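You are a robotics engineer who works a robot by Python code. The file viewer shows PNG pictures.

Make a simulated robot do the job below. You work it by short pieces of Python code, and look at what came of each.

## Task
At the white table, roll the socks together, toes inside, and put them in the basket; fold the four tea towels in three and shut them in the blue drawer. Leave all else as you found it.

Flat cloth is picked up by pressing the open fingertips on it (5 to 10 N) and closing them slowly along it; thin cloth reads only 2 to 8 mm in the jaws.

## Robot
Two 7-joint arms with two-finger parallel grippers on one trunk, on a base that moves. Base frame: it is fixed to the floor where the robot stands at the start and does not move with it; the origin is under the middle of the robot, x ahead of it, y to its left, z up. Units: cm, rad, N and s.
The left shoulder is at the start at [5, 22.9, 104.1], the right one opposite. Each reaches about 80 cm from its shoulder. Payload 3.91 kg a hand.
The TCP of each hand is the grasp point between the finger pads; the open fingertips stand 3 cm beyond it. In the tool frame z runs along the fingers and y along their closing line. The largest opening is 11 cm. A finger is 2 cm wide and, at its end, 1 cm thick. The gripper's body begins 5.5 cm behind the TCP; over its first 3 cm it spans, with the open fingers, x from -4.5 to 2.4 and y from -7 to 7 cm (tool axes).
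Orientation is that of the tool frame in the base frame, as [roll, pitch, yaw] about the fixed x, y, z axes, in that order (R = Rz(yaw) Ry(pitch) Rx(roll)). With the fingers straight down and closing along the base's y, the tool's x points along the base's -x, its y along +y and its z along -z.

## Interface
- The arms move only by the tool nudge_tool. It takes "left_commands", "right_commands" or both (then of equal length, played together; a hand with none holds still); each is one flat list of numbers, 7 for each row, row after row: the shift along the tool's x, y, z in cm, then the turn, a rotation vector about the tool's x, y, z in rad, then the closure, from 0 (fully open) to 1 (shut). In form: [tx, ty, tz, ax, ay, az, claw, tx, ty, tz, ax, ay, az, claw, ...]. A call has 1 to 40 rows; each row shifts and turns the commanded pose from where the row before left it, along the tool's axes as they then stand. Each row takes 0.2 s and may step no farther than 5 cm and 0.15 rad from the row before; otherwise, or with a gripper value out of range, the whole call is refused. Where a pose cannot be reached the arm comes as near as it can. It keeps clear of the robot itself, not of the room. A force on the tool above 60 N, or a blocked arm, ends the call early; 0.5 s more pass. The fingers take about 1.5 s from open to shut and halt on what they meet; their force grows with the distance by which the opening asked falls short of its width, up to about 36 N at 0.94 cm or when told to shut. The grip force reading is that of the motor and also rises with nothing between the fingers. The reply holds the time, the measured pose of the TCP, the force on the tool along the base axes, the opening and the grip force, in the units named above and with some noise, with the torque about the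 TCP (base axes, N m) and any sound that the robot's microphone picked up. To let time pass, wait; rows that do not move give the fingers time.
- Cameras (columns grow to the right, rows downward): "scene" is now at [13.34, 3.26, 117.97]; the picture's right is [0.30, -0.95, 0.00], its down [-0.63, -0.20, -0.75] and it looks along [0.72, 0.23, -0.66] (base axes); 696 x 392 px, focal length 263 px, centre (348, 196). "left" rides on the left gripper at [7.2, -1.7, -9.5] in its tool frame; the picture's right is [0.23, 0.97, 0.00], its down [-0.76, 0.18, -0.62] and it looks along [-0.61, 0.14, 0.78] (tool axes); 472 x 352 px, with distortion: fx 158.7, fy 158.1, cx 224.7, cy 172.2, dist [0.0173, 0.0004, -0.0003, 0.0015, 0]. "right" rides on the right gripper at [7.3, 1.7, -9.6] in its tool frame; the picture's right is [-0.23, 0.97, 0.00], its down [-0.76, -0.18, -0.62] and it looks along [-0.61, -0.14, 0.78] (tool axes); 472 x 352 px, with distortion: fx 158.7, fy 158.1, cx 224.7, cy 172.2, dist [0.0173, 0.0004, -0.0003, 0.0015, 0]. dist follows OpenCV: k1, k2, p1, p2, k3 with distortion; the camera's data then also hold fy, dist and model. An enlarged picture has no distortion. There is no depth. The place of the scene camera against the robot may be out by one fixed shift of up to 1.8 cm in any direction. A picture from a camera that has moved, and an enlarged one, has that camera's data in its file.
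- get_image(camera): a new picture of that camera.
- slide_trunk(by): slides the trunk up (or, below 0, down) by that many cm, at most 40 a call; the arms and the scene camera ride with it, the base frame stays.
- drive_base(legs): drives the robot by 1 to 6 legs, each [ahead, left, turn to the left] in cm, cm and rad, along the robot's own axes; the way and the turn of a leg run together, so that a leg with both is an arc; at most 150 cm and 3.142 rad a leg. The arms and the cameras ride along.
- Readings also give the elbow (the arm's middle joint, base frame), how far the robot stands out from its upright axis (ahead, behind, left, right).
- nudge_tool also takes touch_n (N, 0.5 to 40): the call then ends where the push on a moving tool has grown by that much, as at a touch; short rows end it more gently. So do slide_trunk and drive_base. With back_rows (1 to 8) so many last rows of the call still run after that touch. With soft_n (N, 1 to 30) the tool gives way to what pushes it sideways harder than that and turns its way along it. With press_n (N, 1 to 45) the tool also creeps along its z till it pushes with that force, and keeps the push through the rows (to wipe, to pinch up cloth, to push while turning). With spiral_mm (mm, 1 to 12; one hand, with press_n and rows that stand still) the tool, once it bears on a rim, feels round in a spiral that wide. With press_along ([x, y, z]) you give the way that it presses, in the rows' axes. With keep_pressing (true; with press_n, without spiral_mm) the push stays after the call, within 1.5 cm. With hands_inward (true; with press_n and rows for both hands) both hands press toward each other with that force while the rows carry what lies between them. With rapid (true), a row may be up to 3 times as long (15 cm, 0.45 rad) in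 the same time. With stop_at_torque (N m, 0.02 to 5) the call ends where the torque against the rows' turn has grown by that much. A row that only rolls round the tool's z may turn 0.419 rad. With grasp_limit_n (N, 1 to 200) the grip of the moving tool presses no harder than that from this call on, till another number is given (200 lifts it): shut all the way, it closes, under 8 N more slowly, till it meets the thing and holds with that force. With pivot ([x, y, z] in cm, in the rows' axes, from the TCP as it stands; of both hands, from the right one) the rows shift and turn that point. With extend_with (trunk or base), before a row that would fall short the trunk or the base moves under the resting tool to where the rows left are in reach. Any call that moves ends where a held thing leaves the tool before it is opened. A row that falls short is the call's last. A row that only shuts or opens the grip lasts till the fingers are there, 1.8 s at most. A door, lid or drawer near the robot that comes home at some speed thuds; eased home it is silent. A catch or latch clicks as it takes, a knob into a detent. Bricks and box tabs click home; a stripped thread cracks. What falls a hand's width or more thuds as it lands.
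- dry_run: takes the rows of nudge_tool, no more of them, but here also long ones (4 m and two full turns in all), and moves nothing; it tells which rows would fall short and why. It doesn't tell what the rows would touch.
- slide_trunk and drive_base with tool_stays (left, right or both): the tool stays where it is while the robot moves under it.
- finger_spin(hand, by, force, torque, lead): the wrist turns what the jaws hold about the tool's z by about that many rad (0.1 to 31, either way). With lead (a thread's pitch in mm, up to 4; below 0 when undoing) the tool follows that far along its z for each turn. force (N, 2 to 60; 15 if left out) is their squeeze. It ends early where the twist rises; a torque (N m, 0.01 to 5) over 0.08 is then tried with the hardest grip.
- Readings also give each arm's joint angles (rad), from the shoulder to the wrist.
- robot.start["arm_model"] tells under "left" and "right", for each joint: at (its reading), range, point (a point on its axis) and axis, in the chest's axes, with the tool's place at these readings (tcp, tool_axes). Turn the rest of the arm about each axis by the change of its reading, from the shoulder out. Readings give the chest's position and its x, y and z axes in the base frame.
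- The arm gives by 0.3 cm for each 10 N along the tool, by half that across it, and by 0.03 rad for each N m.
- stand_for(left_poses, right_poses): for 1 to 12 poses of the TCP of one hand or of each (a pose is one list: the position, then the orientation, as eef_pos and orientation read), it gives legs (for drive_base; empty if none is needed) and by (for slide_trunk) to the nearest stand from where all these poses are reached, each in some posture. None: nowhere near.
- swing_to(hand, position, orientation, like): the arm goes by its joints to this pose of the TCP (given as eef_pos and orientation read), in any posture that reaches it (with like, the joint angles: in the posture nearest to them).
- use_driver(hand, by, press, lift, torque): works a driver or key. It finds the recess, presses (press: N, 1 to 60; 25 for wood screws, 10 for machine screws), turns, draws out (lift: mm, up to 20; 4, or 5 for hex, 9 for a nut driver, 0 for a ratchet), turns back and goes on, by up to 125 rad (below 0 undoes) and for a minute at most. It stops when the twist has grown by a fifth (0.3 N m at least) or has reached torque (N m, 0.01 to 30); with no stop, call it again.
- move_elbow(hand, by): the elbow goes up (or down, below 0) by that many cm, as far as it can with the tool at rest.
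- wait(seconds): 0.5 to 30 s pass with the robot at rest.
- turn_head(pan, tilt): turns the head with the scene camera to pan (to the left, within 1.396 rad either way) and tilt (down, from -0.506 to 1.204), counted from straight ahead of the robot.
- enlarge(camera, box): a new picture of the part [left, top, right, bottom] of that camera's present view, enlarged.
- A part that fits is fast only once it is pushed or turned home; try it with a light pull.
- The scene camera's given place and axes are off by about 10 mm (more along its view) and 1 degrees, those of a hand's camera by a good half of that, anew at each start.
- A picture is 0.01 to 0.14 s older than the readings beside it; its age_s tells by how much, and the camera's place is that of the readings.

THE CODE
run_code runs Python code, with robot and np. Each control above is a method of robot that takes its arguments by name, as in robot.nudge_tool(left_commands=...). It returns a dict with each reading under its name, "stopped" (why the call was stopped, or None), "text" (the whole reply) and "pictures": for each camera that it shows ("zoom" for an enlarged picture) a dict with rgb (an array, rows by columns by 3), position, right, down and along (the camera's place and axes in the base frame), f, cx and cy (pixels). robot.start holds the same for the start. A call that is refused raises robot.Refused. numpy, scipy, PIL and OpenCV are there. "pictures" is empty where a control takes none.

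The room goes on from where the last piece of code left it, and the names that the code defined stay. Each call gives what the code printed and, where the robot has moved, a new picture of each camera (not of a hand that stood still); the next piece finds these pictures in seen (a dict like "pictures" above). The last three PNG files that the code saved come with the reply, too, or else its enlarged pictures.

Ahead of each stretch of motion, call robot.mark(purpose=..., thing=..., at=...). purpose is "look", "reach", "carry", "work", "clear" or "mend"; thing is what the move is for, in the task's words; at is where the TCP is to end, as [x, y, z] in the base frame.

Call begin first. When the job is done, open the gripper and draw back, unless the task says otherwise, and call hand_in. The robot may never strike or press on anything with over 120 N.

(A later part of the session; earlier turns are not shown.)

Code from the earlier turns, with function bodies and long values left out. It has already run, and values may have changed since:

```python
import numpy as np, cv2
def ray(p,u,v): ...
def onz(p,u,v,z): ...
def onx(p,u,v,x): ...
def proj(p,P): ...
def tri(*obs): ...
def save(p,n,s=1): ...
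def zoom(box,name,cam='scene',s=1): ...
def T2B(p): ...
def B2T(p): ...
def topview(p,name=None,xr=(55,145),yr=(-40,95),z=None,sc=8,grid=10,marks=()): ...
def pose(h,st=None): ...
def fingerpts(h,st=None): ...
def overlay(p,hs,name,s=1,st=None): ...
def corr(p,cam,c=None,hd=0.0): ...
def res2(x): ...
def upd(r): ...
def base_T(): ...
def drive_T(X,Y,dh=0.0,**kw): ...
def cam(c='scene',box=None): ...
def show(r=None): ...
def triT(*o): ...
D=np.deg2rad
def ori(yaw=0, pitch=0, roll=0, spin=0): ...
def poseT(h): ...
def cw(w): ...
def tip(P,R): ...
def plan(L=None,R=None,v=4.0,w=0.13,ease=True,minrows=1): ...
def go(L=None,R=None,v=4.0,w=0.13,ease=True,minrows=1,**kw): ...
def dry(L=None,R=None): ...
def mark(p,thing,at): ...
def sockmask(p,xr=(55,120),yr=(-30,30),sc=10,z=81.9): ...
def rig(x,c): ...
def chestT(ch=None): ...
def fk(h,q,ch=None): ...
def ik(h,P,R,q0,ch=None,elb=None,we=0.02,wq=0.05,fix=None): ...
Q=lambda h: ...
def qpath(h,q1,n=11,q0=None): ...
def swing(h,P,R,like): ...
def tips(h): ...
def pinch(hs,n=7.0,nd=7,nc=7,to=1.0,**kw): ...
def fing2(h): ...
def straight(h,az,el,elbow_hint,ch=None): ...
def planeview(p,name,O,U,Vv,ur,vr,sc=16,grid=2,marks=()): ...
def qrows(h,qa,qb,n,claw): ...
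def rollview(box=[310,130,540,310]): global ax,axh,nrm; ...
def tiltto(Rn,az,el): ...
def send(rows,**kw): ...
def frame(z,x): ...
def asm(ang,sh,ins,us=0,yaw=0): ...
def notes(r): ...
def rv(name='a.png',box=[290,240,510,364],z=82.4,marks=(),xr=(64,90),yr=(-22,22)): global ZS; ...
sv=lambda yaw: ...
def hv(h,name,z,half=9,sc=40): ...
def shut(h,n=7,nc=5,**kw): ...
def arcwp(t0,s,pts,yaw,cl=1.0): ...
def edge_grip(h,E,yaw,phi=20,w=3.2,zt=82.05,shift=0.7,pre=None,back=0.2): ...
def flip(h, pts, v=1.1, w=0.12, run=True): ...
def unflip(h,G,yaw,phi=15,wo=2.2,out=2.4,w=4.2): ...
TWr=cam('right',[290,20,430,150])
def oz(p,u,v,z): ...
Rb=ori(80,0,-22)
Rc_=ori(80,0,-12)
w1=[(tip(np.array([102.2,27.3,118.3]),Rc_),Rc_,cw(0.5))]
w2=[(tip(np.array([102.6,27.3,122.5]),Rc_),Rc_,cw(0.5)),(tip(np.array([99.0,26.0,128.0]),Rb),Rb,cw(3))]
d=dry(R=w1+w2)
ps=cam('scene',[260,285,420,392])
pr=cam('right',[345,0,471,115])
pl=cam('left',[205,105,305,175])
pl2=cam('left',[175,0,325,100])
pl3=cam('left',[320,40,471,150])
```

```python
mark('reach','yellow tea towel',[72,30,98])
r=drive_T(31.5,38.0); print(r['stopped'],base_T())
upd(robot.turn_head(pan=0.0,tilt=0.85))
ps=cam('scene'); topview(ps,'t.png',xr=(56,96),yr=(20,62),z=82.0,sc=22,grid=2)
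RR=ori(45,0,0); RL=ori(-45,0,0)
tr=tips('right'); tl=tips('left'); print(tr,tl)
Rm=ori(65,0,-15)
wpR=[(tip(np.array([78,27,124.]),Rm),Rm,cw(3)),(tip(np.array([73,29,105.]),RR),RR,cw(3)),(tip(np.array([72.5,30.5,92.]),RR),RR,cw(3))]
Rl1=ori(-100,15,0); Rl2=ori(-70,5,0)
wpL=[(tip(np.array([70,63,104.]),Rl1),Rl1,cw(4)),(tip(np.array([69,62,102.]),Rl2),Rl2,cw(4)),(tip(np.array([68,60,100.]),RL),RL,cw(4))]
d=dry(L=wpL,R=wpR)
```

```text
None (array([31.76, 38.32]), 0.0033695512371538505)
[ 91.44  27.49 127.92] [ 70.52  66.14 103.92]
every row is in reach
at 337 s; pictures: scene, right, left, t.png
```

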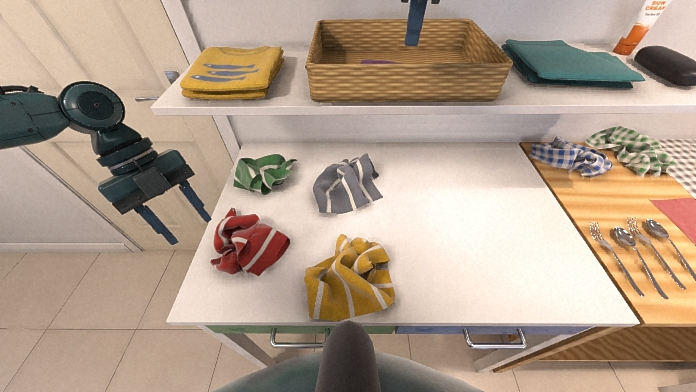

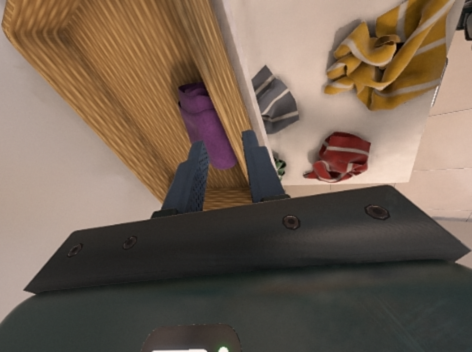

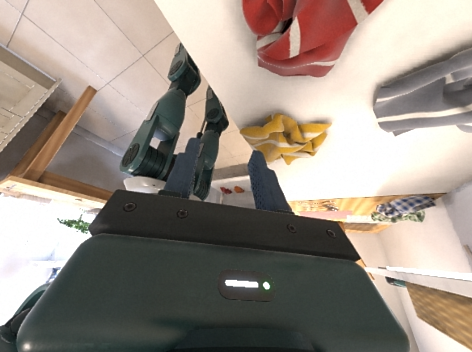

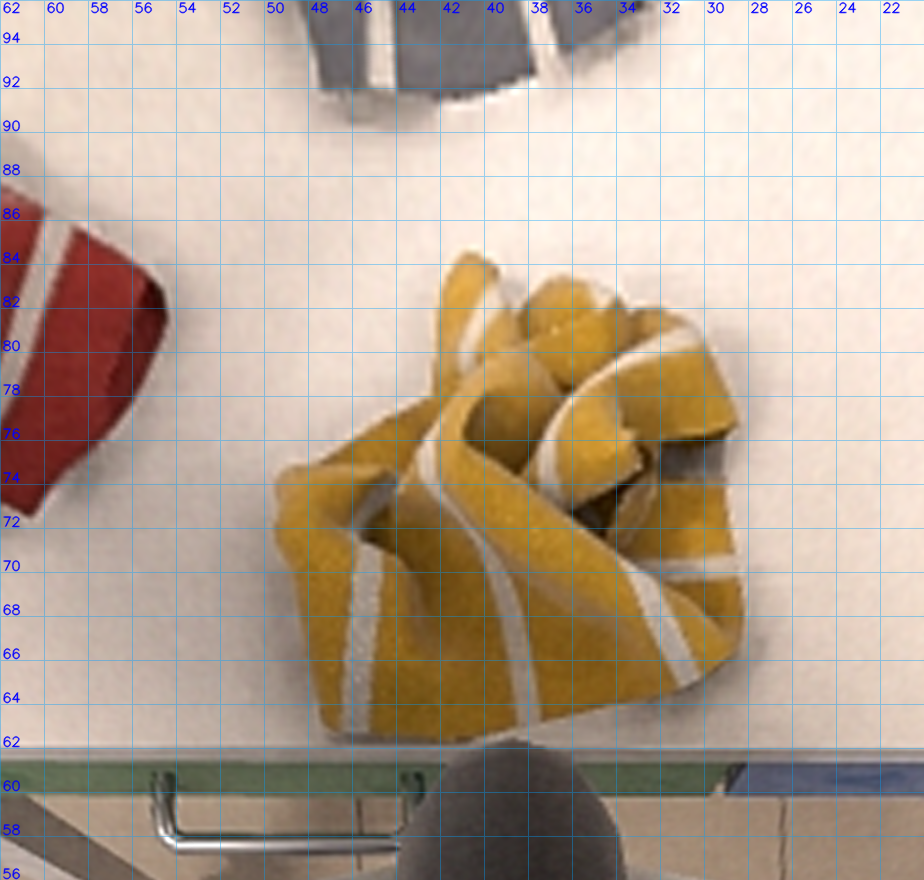

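```python
wpR[-1]=(tip(np.array([72.5,30.0,90.]),RR),RR,cw(3))
mark('reach','yellow tea towel',wpR[-1][0])
r=go(L=wpL,R=wpR,v=3.5,w=0.13); show(r)
hv('right','h.png',82.0)
pr=cam('right'); save(pr,'r.png',2)
pl=cam('left'); save(pl,'l.png',2)
```

```text
left T [ 68.05  59.99 103.03] z [-0.  0. -1.] x [-0.71  0.71  0.  ] w 4.01 g 0.1 F [-0.31 -0.03 -0.1 ] 
   q [ 1.85  0.95 -2.13  2.17  1.52 -1.21  0.4 ] elb [ 55.64  85.08 132.81]
right T [72.4  30.07 93.04] z [-0. -0. -1.] x [-0.71 -0.71  0.  ] w 3.05 g 0.1 F [-0.1   0.02  0.8 ] 
   q [ 1.36  0.47 -1.84  1.75  1.32 -1.25  0.56] elb [ 64.36   2.96 121.89]
t 340.5 base (array([31.72, 38.34]), 0.0033695512371538505) chest 128.3
at 341 s; pictures: scene, right, left, h.png, r.png, l.png
```

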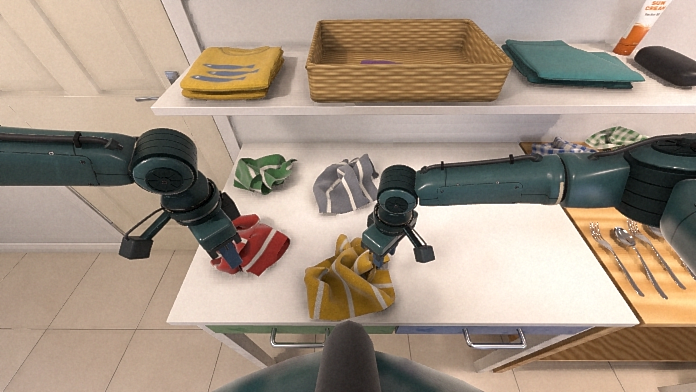

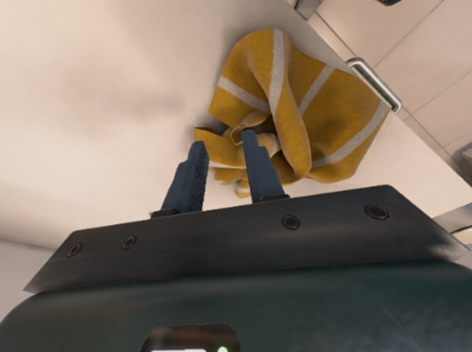

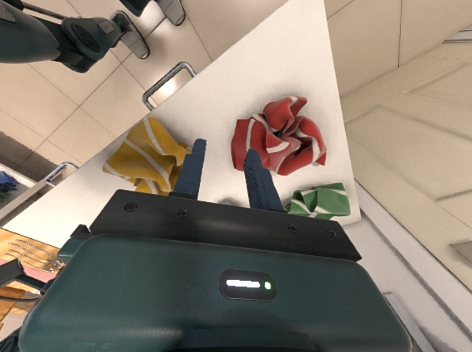

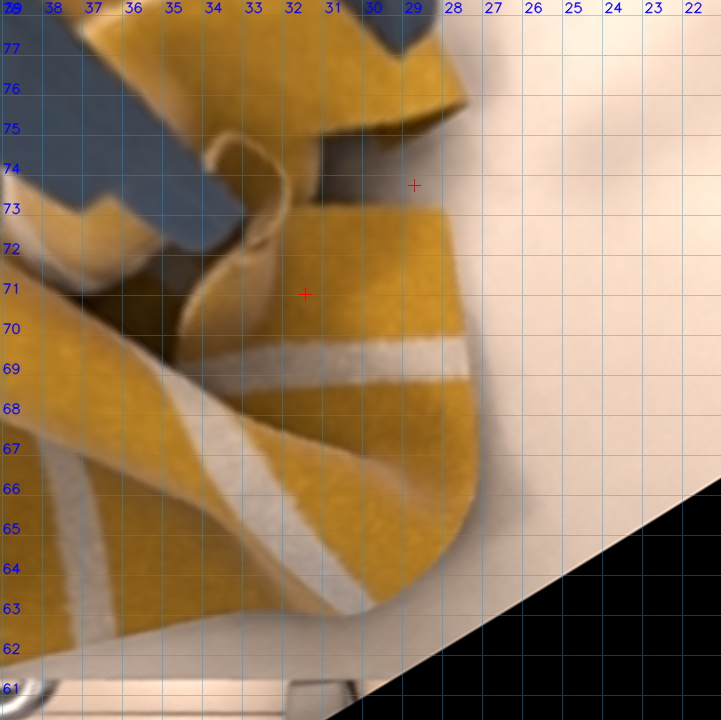

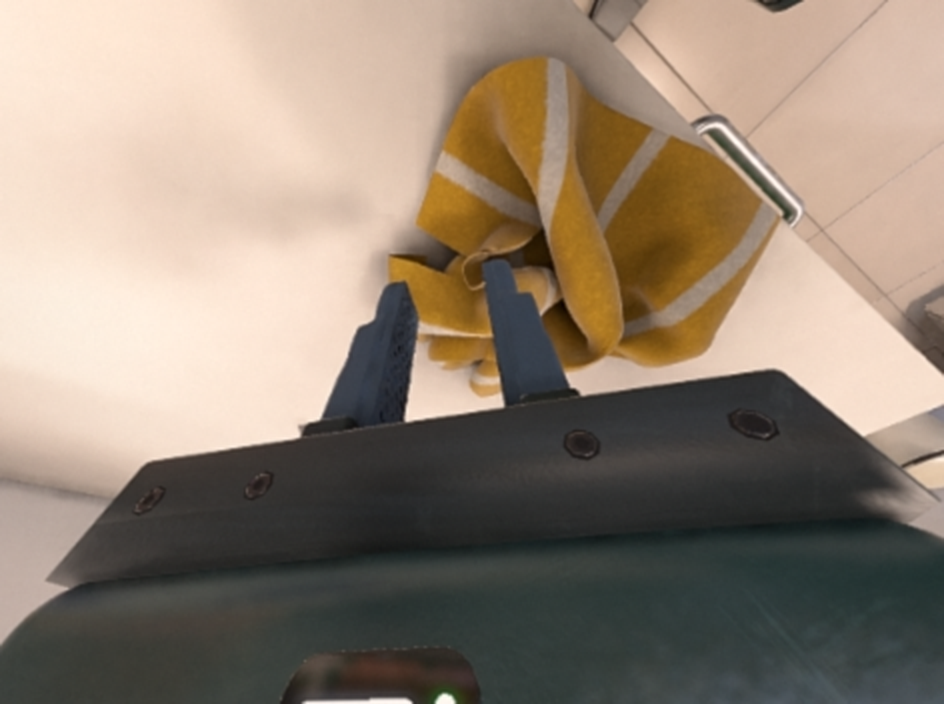

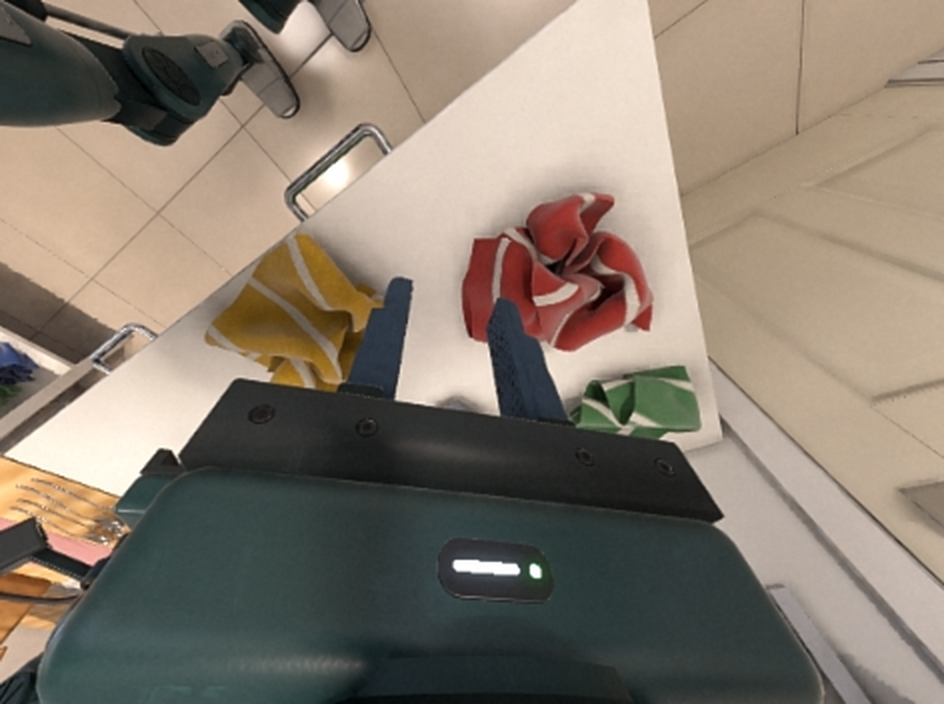

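```python
G=np.array([71.9,29.2,82.7])
mark('reach','yellow tea towel',tip(G,RR))
r=go(R=[(tip(G+[-0.3,0,3],RR),RR,cw(3)),(tip(G,RR),RR,cw(3))],v=1.5)
mark('work','yellow tea towel',tip(G,RR))
r=pinch(['right'],n=7,nd=4,nc=6)
pr=cam('right',[130,50,330,220]); save(pr,'r.png',2)
```

```text
down right [71.96 29.17 82.07] [-0.12 -0.07  1.7 ]
shut right [71.96 29.23 82.04] [-1.2   0.59  8.3 ] 0.24 35.9
at 347 s; pictures: scene, right, r.png
```

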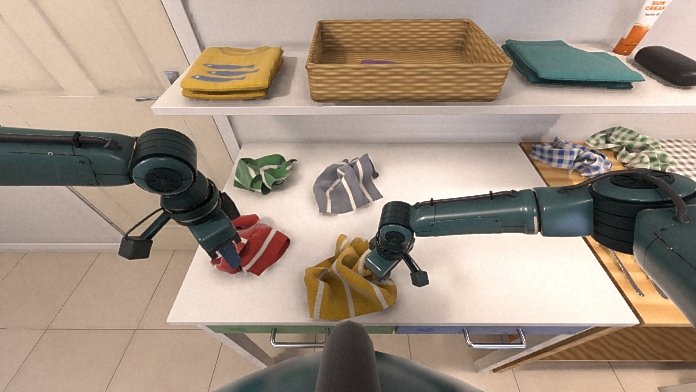

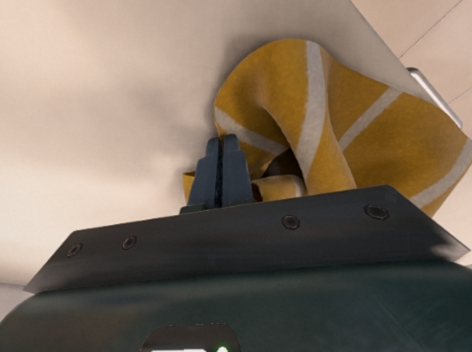

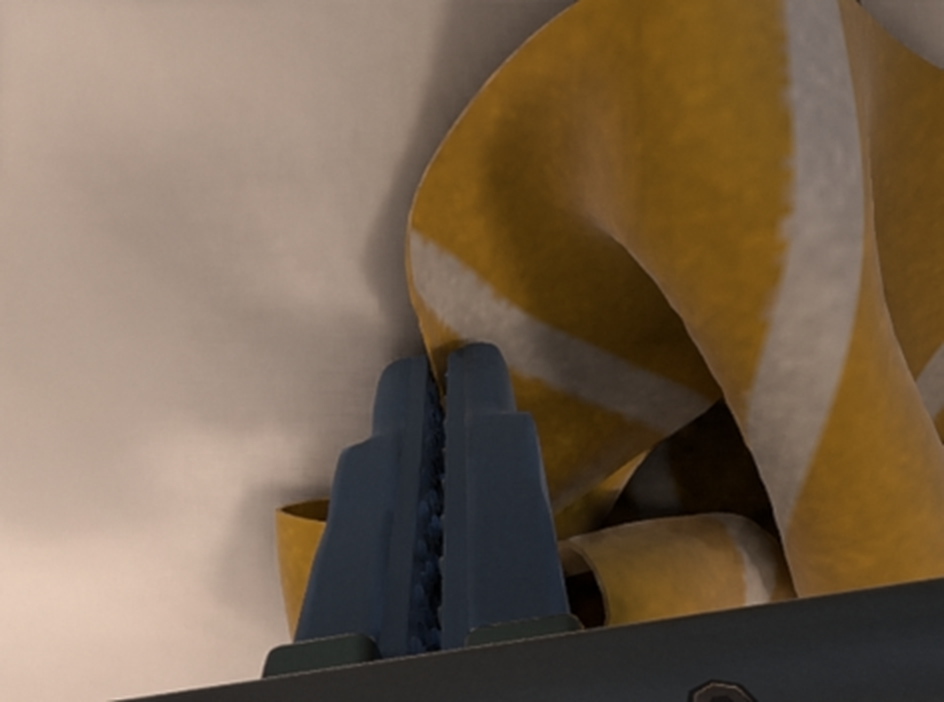

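```python
from scipy.spatial.transform import Rotation as Rot
def lean(yaw,az,tilt):
    # fingers lean toward azimuth az (deg, 0=+X, 90=+Y) by tilt
    d=np.array([np.cos(D(az)),np.sin(D(az)),0]); ax=np.cross([0,0,-1.],d)
    return Rot.from_rotvec(ax*D(tilt)).as_matrix()@ori(yaw,0,0)
def W(P,R,c=1.0): return (tip(np.array(P,float),R),R,c)
print(lean(45,0,30)[:,2])
wp=[W((72,28,90),RR),W((73,26,108),lean(45,40,15)),W((75,25,124),lean(45,40,35))]
d=dry(R=wp)
if 'every row' in d['text']:
    mark('work','yellow tea towel',wp[-1][0])
    r=go(R=wp,v=2.6); show(r)
    r=robot.wait(seconds=0.7); upd(r)
    ps=cam('scene',[250,60,520,330]); save(ps,'s.png',2)
    pl=cam('left'); save(pl,'l.png',2)
    pr=cam('right'); save(pr,'r.png',2)
```

```text
[ 0.5   0.   -0.87]
every row is in reach
left T [ 68.03  59.99 103.  ] z [-0.  0. -1.] x [-0.71  0.71  0.  ] w 4.01 g 0.0 F [-0.12 -0.07 -0.1 ] 
   q [ 1.86  0.95 -2.13  2.17  1.52 -1.21  0.4 ] elb [ 55.63  85.16 132.7 ]
right T [ 73.82  23.8  126.18] z [ 0.44  0.37 -0.82] x [-0.57 -0.59 -0.57] w 0.24 g 36.3 F [-0.67  0.67  0.1 ] 
   q [ 1.84  1.   -1.38  2.17  1.63 -1.29  0.45] elb [ 54.18  -9.88 133.59]
t 350.7 base (array([31.72, 38.33]), 0.0033695512371538505) chest 128.24
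at 353 s; pictures: scene, right, s.png, l.png, r.png
```

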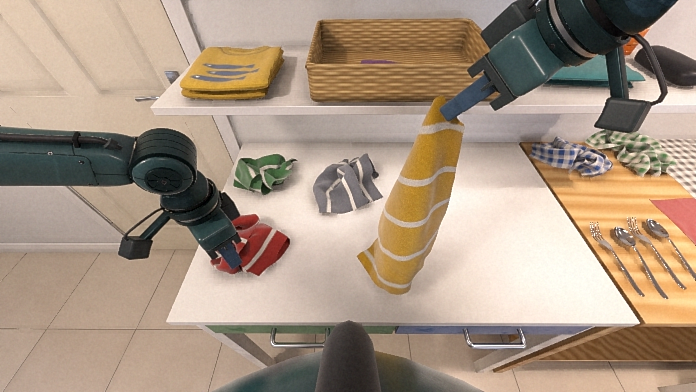

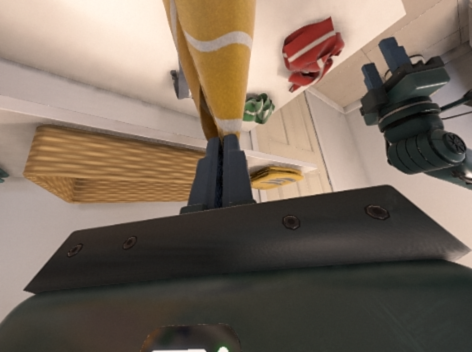

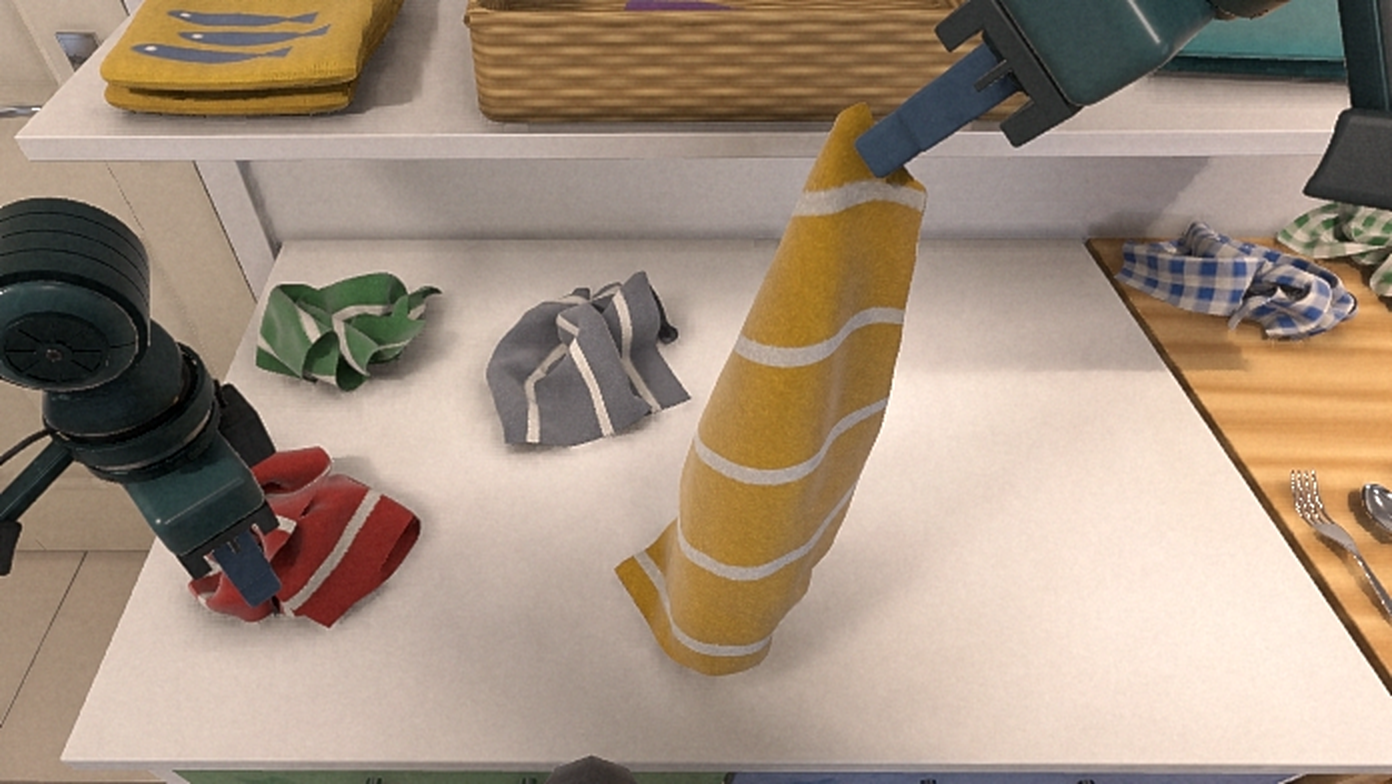

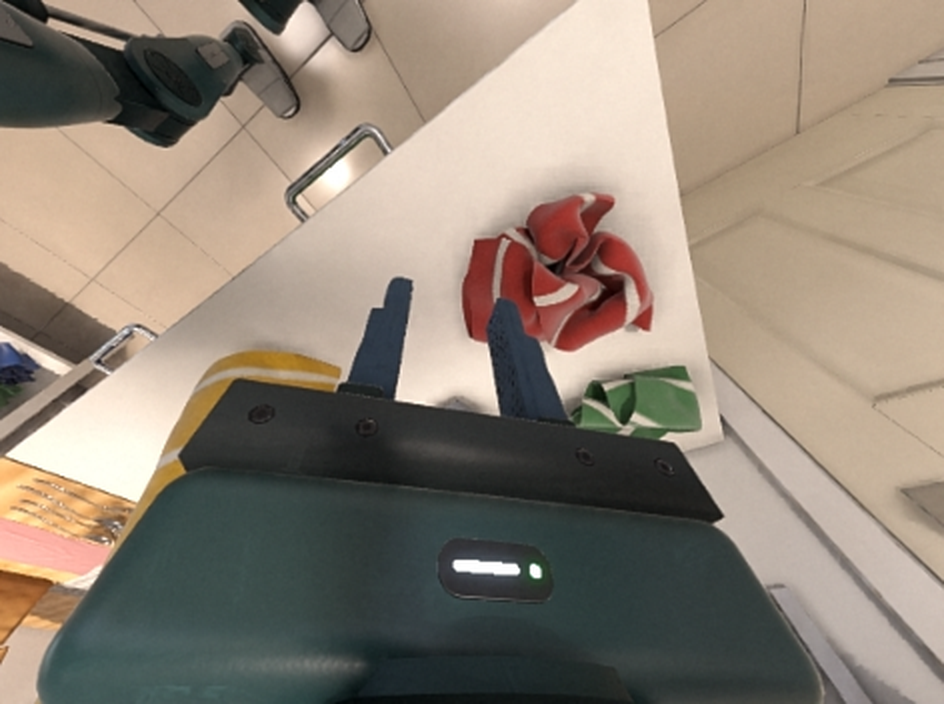

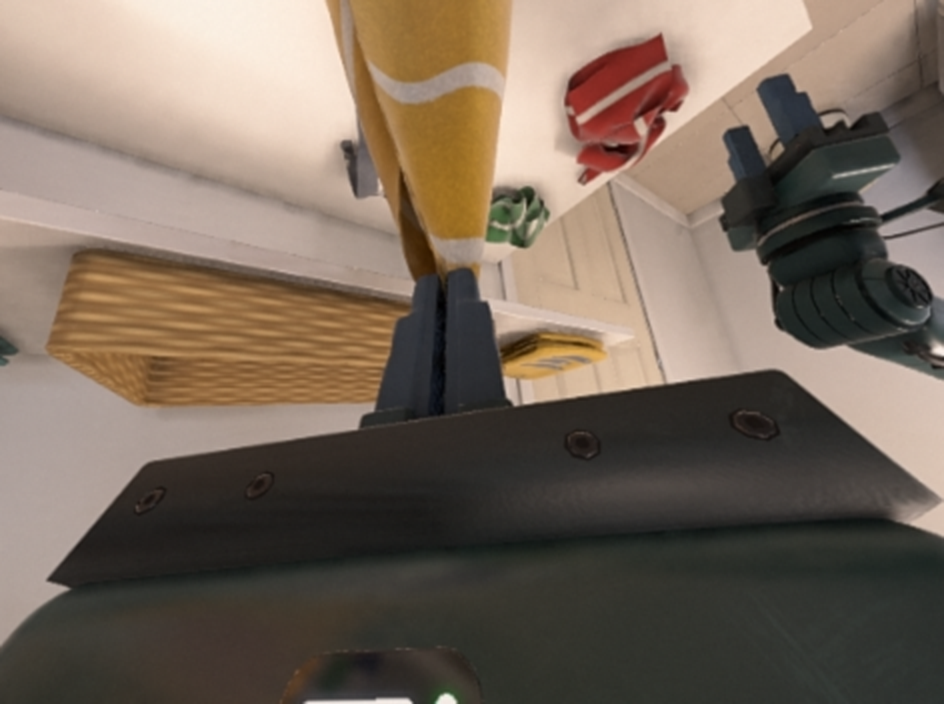

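```python
wpR=[W((75,25,129),lean(70,45,38)),W((74,26,132),lean(125,50,40))]
RL1=lean(-90,-90,50)
wpL=[W((70,57,104),lean(-70,-90,25),cw(4)),W((72,50,104),RL1,cw(4))]
d=dry(L=wpL,R=wpR)
if 'every row' in d['text']:
    mark('reach','yellow tea towel',wpL[-1][0])
    r=go(L=wpL,R=wpR,v=2.5,w=0.11); show(r)
    ps=cam('scene',[250,30,520,330]); save(ps,'s.png',2)
    pl=cam('left'); save(pl,'l.png',2)
```

```text
every row is in reach
left T [ 71.95  52.35 105.97] z [ 0.01 -0.77 -0.64] x [-0.    0.64 -0.77] w 4.01 g 0.1 F [-0.5 -0.4 -2.2] 
   q [ 1.47  1.11 -1.8   1.96  2.23 -0.73 -1.16] elb [ 51.95  87.88 126.48]
right T [ 72.81  24.44 134.36] z [ 0.41  0.49 -0.77] x [ 0.62 -0.77 -0.17] w 0.22 g 35.6 F [-0.49  0.53  0.4 ] 
   q [ 1.86  0.97 -1.18  2.05  1.82 -1.37 -0.99] elb [ 54.61  -9.38 134.72]
t 359.1 base (array([31.72, 38.34]), 0.0033695512371538505) chest 128.57
at 360 s; pictures: scene, right, left, s.png, l.png
```

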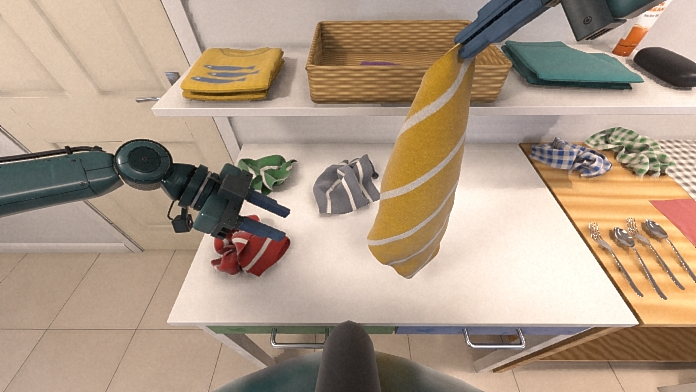

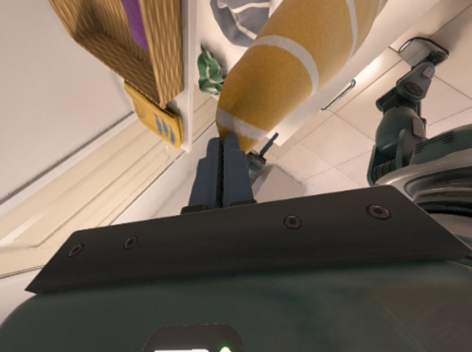

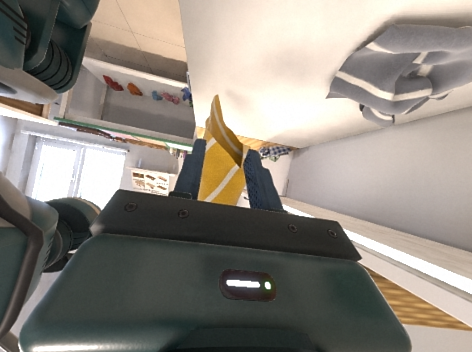

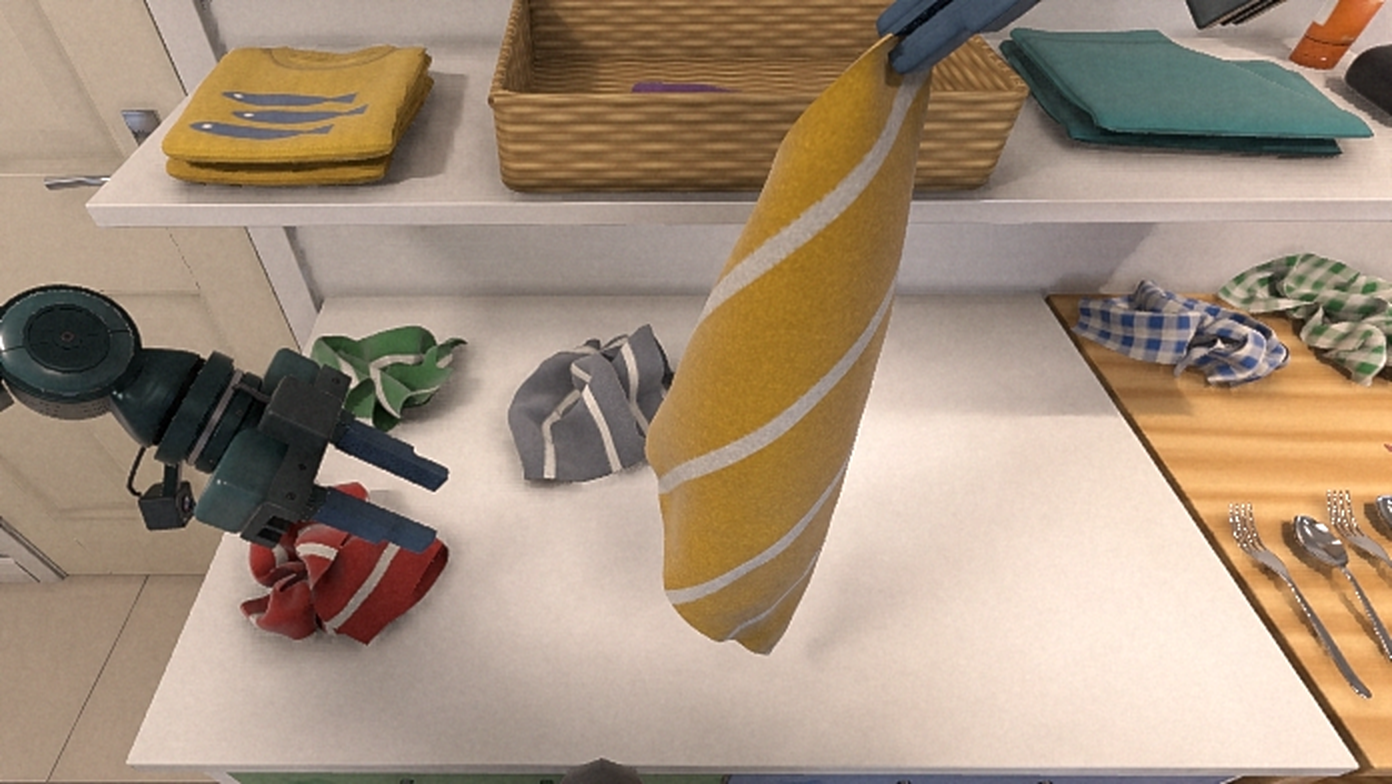

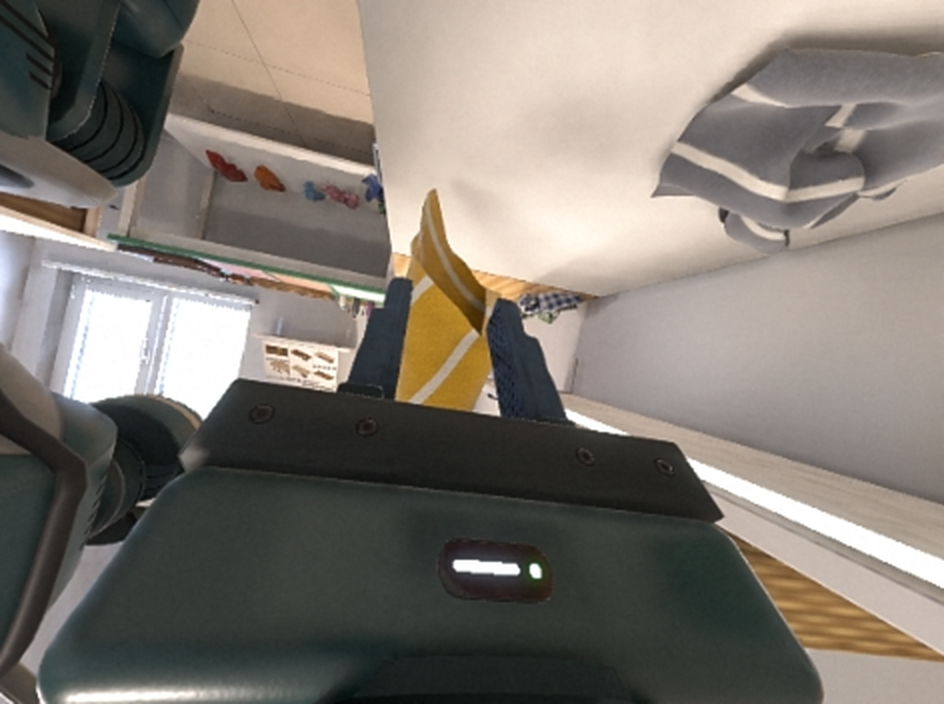

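```python
pl=cam('left',[160,85,300,215]); save(pl,'l.png',2)
pr=cam('right',[180,0,400,165]); save(pr,'r.png',2)
for h in ('left','right'):
    print(h,[ (j['range']) for j in robot.start['arm_model'][h]['joints']] if 'joints' in robot.start['arm_model'][h] else robot.start['arm_model'][h].keys())
```

```text
left dict_keys(['at', 'range', 'point', 'axis', 'slides', 'tcp', 'tool_axes'])
right dict_keys(['at', 'range', 'point', 'axis', 'slides', 'tcp', 'tool_axes'])
at 363 s; pictures: l.png, r.png
```

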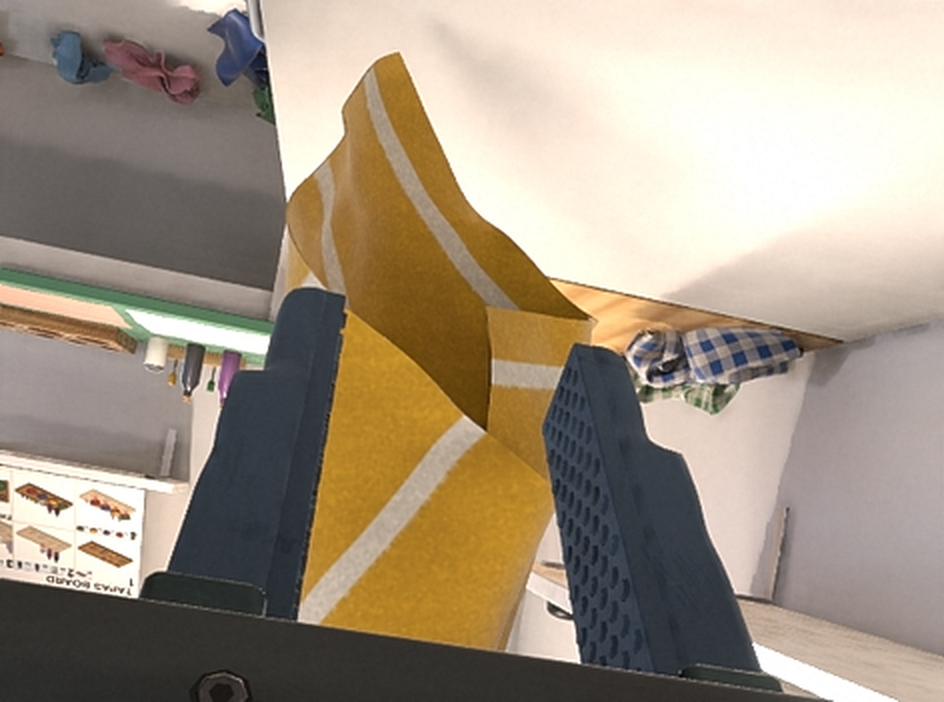

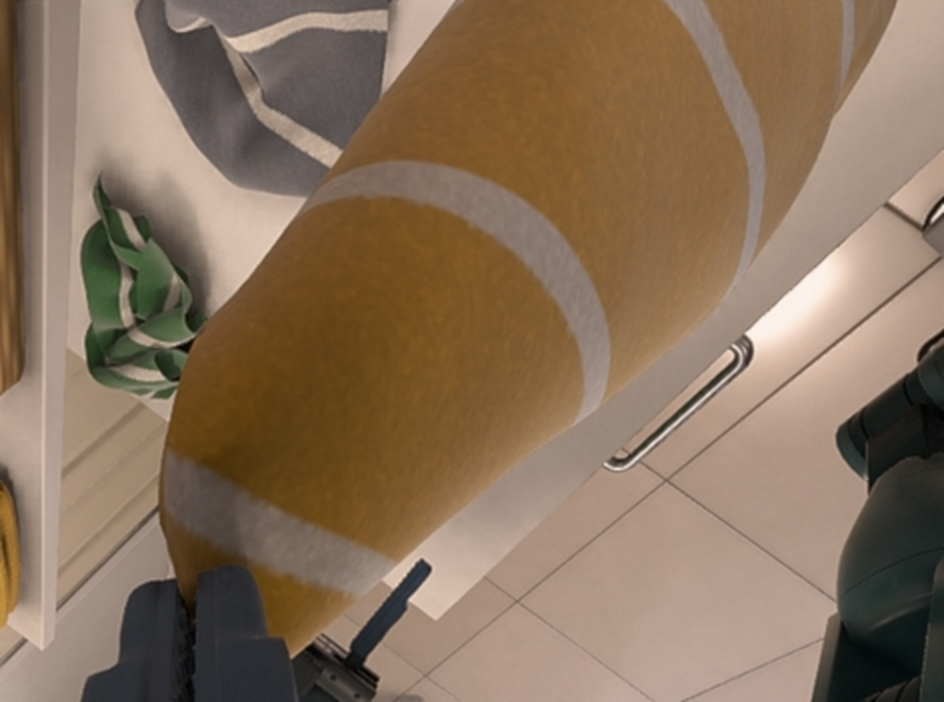

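```python
print(np.round(robot.start['arm_model']['right']['range'],2), np.round(robot.start['arm_model']['left']['range'],2))
wpR=[W((73,26,132),lean(170,50,40)),W((72,26,132),lean(215,50,40))]
d=dry(R=wpR)
if 'every row' in d['text']:
    mark('work','yellow tea towel',wpR[-1][0])
    r=go(R=wpR,v=2.5,w=0.11); show(r)
    ps=cam('scene',[250,30,520,330]); save(ps,'s.png',2)
    pl=cam('left',[160,85,300,215]); save(pl,'l.png',2)
    pr=cam('right'); save(pr,'r.png',2)
```

```text
[[-1.15  2.97]
 [-0.4   2.57]
 [-2.57  2.57]
 [ 0.03  2.51]
 [-2.86  2.86]
 [-2.01  2.01]
 [-3.    3.  ]] [[-1.15  2.97]
 [-0.4   2.57]
 [-2.57  2.57]
 [ 0.03  2.51]
 [-2.86  2.86]
 [-2.01  2.01]
 [-3.    3.  ]]
every row is in reach
left T [ 71.96  52.32 105.98] z [ 0.01 -0.77 -0.64] x [-0.    0.64 -0.77] w 4.01 g 0.1 F [-0.65 -0.57 -2.1 ] 
   q [ 1.51  1.11 -1.84  1.97  2.25 -0.72 -1.17] elb [ 52.05  87.85 126.91]
right T [ 70.75  24.56 134.25] z [ 0.41  0.49 -0.77] x [0.68 0.4  0.62] w 0.24 g 36.1 F [-0.97  0.23  0.3 ] 
   q [ 1.82  0.97 -1.09  2.12  1.82 -1.42 -2.48] elb [ 54.68  -9.47 133.9 ]
t 367.2 base (array([31.72, 38.33]), 0.0033695512371538505) chest 128.29
at 368 s; pictures: scene, right, s.png, l.png, r.png
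```

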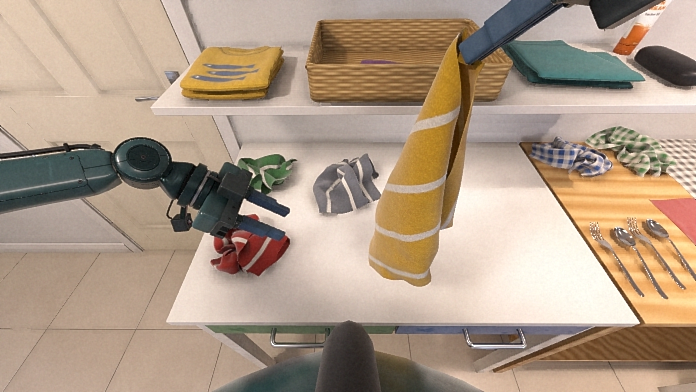

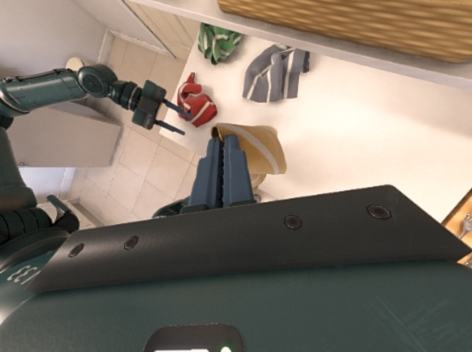

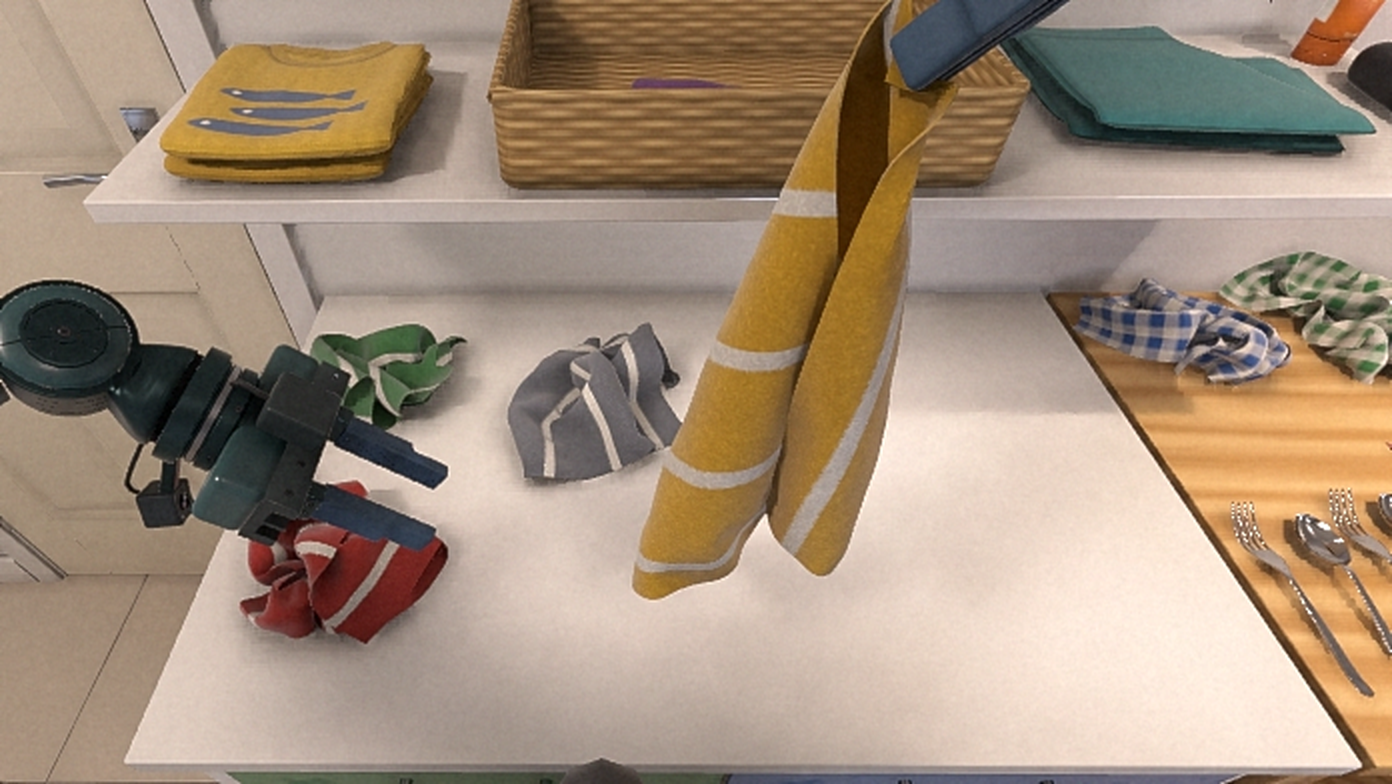

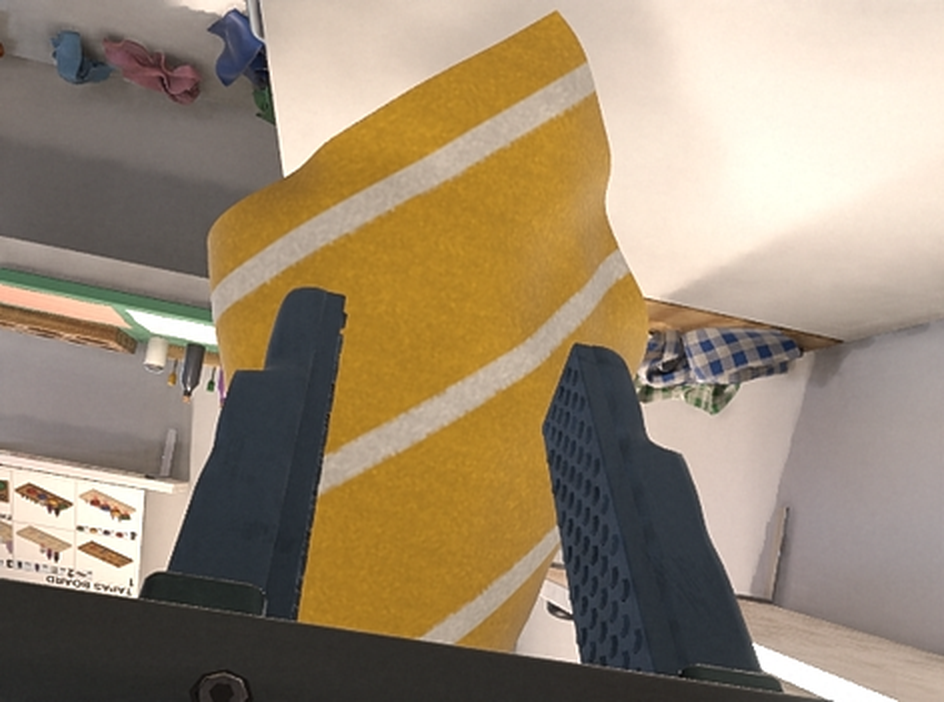

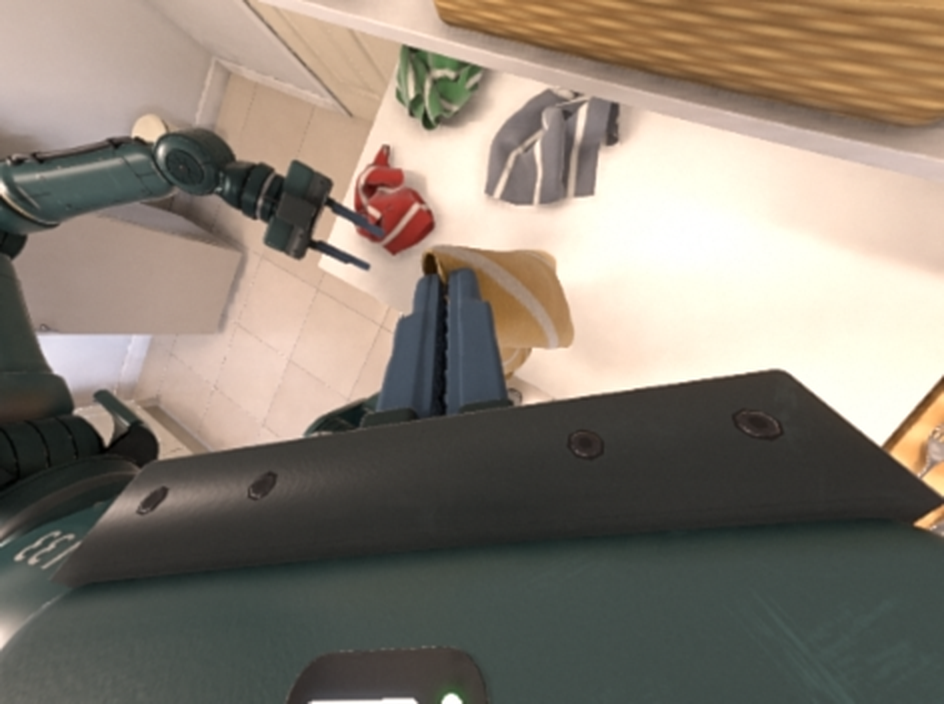

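```python
ps=cam('scene',[250,30,520,330]); save(ps,'s.png',2)
pl=cam('left',[160,85,300,215]); save(pl,'l.png',2)
```

```text
at 371 s; pictures: s.png, l.png
```

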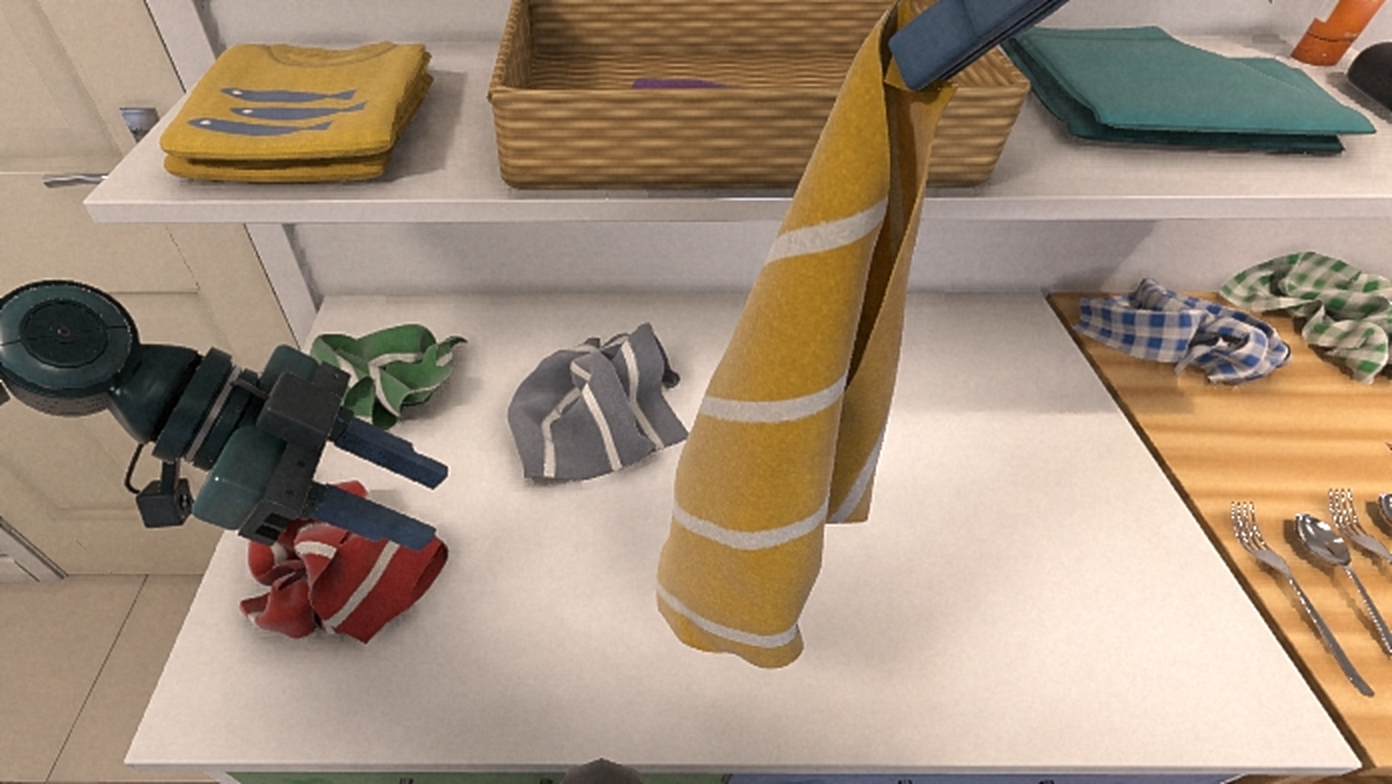

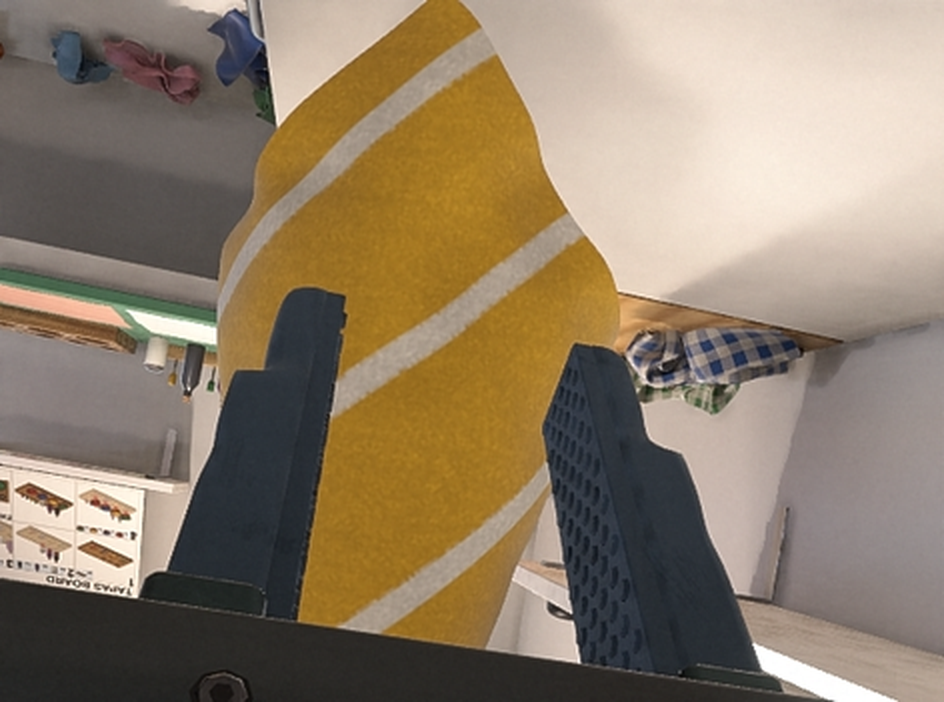

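```python
wpR=[W((72,23,128),lean(205,70,40)),W((72,14,120),lean(150,80,40)),W((72,4,111),lean(60,80,35)),W((72,2,110),lean(15,85,30))]
RL=ori(0,0,0)
wpL=[W((72,48,103),lean(-75,-90,40),cw(3)),W((72,44,101),lean(-45,-90,20),cw(3)),W((72,40,99),lean(-15,-90,5),cw(3)),W((72,38,98),RL,cw(3))]
d=dry(L=wpL,R=wpR)
if 'every row' in d['text']:
    mark('work','yellow tea towel',wpR[-1][0])
    r=go(L=wpL,R=wpR,v=2.0,w=0.14); show(r)
    ps=cam('scene',[250,100,560,330]); save(ps,'s.png',2)
    pl=cam('left'); save(pl,'l.png',2)
    topview(ps,'t.png',xr=(60,90),yr=(5,45),z=82.0,sc=22,grid=2)
```

```text
every row is in reach
left T [ 71.94  38.04 100.94] z [-0.  0. -1.] x [-1.  0.  0.] w 3.0 g 0.0 F [-0.37  0.19  0.  ] 
   q [ 1.92  0.07 -2.25  1.71  1.9  -0.91  1.4 ] elb [ 66.23  61.46 137.89]
right T [ 71.87   0.56 112.57] z [ 0.04  0.5  -0.87] x [-0.96 -0.22 -0.17] w 0.22 g 35.9 F [-0.51  0.02  0.4 ] 
   q [ 1.37  1.46 -1.34  1.76  2.04 -1.42 -0.01] elb [ 41.75 -15.52 127.9 ]
t 380.2 base (array([31.72, 38.33]), 0.0033695512371538505) chest 128.51
at 380 s; pictures: scene, right, left, s.png, l.png, t.png
```

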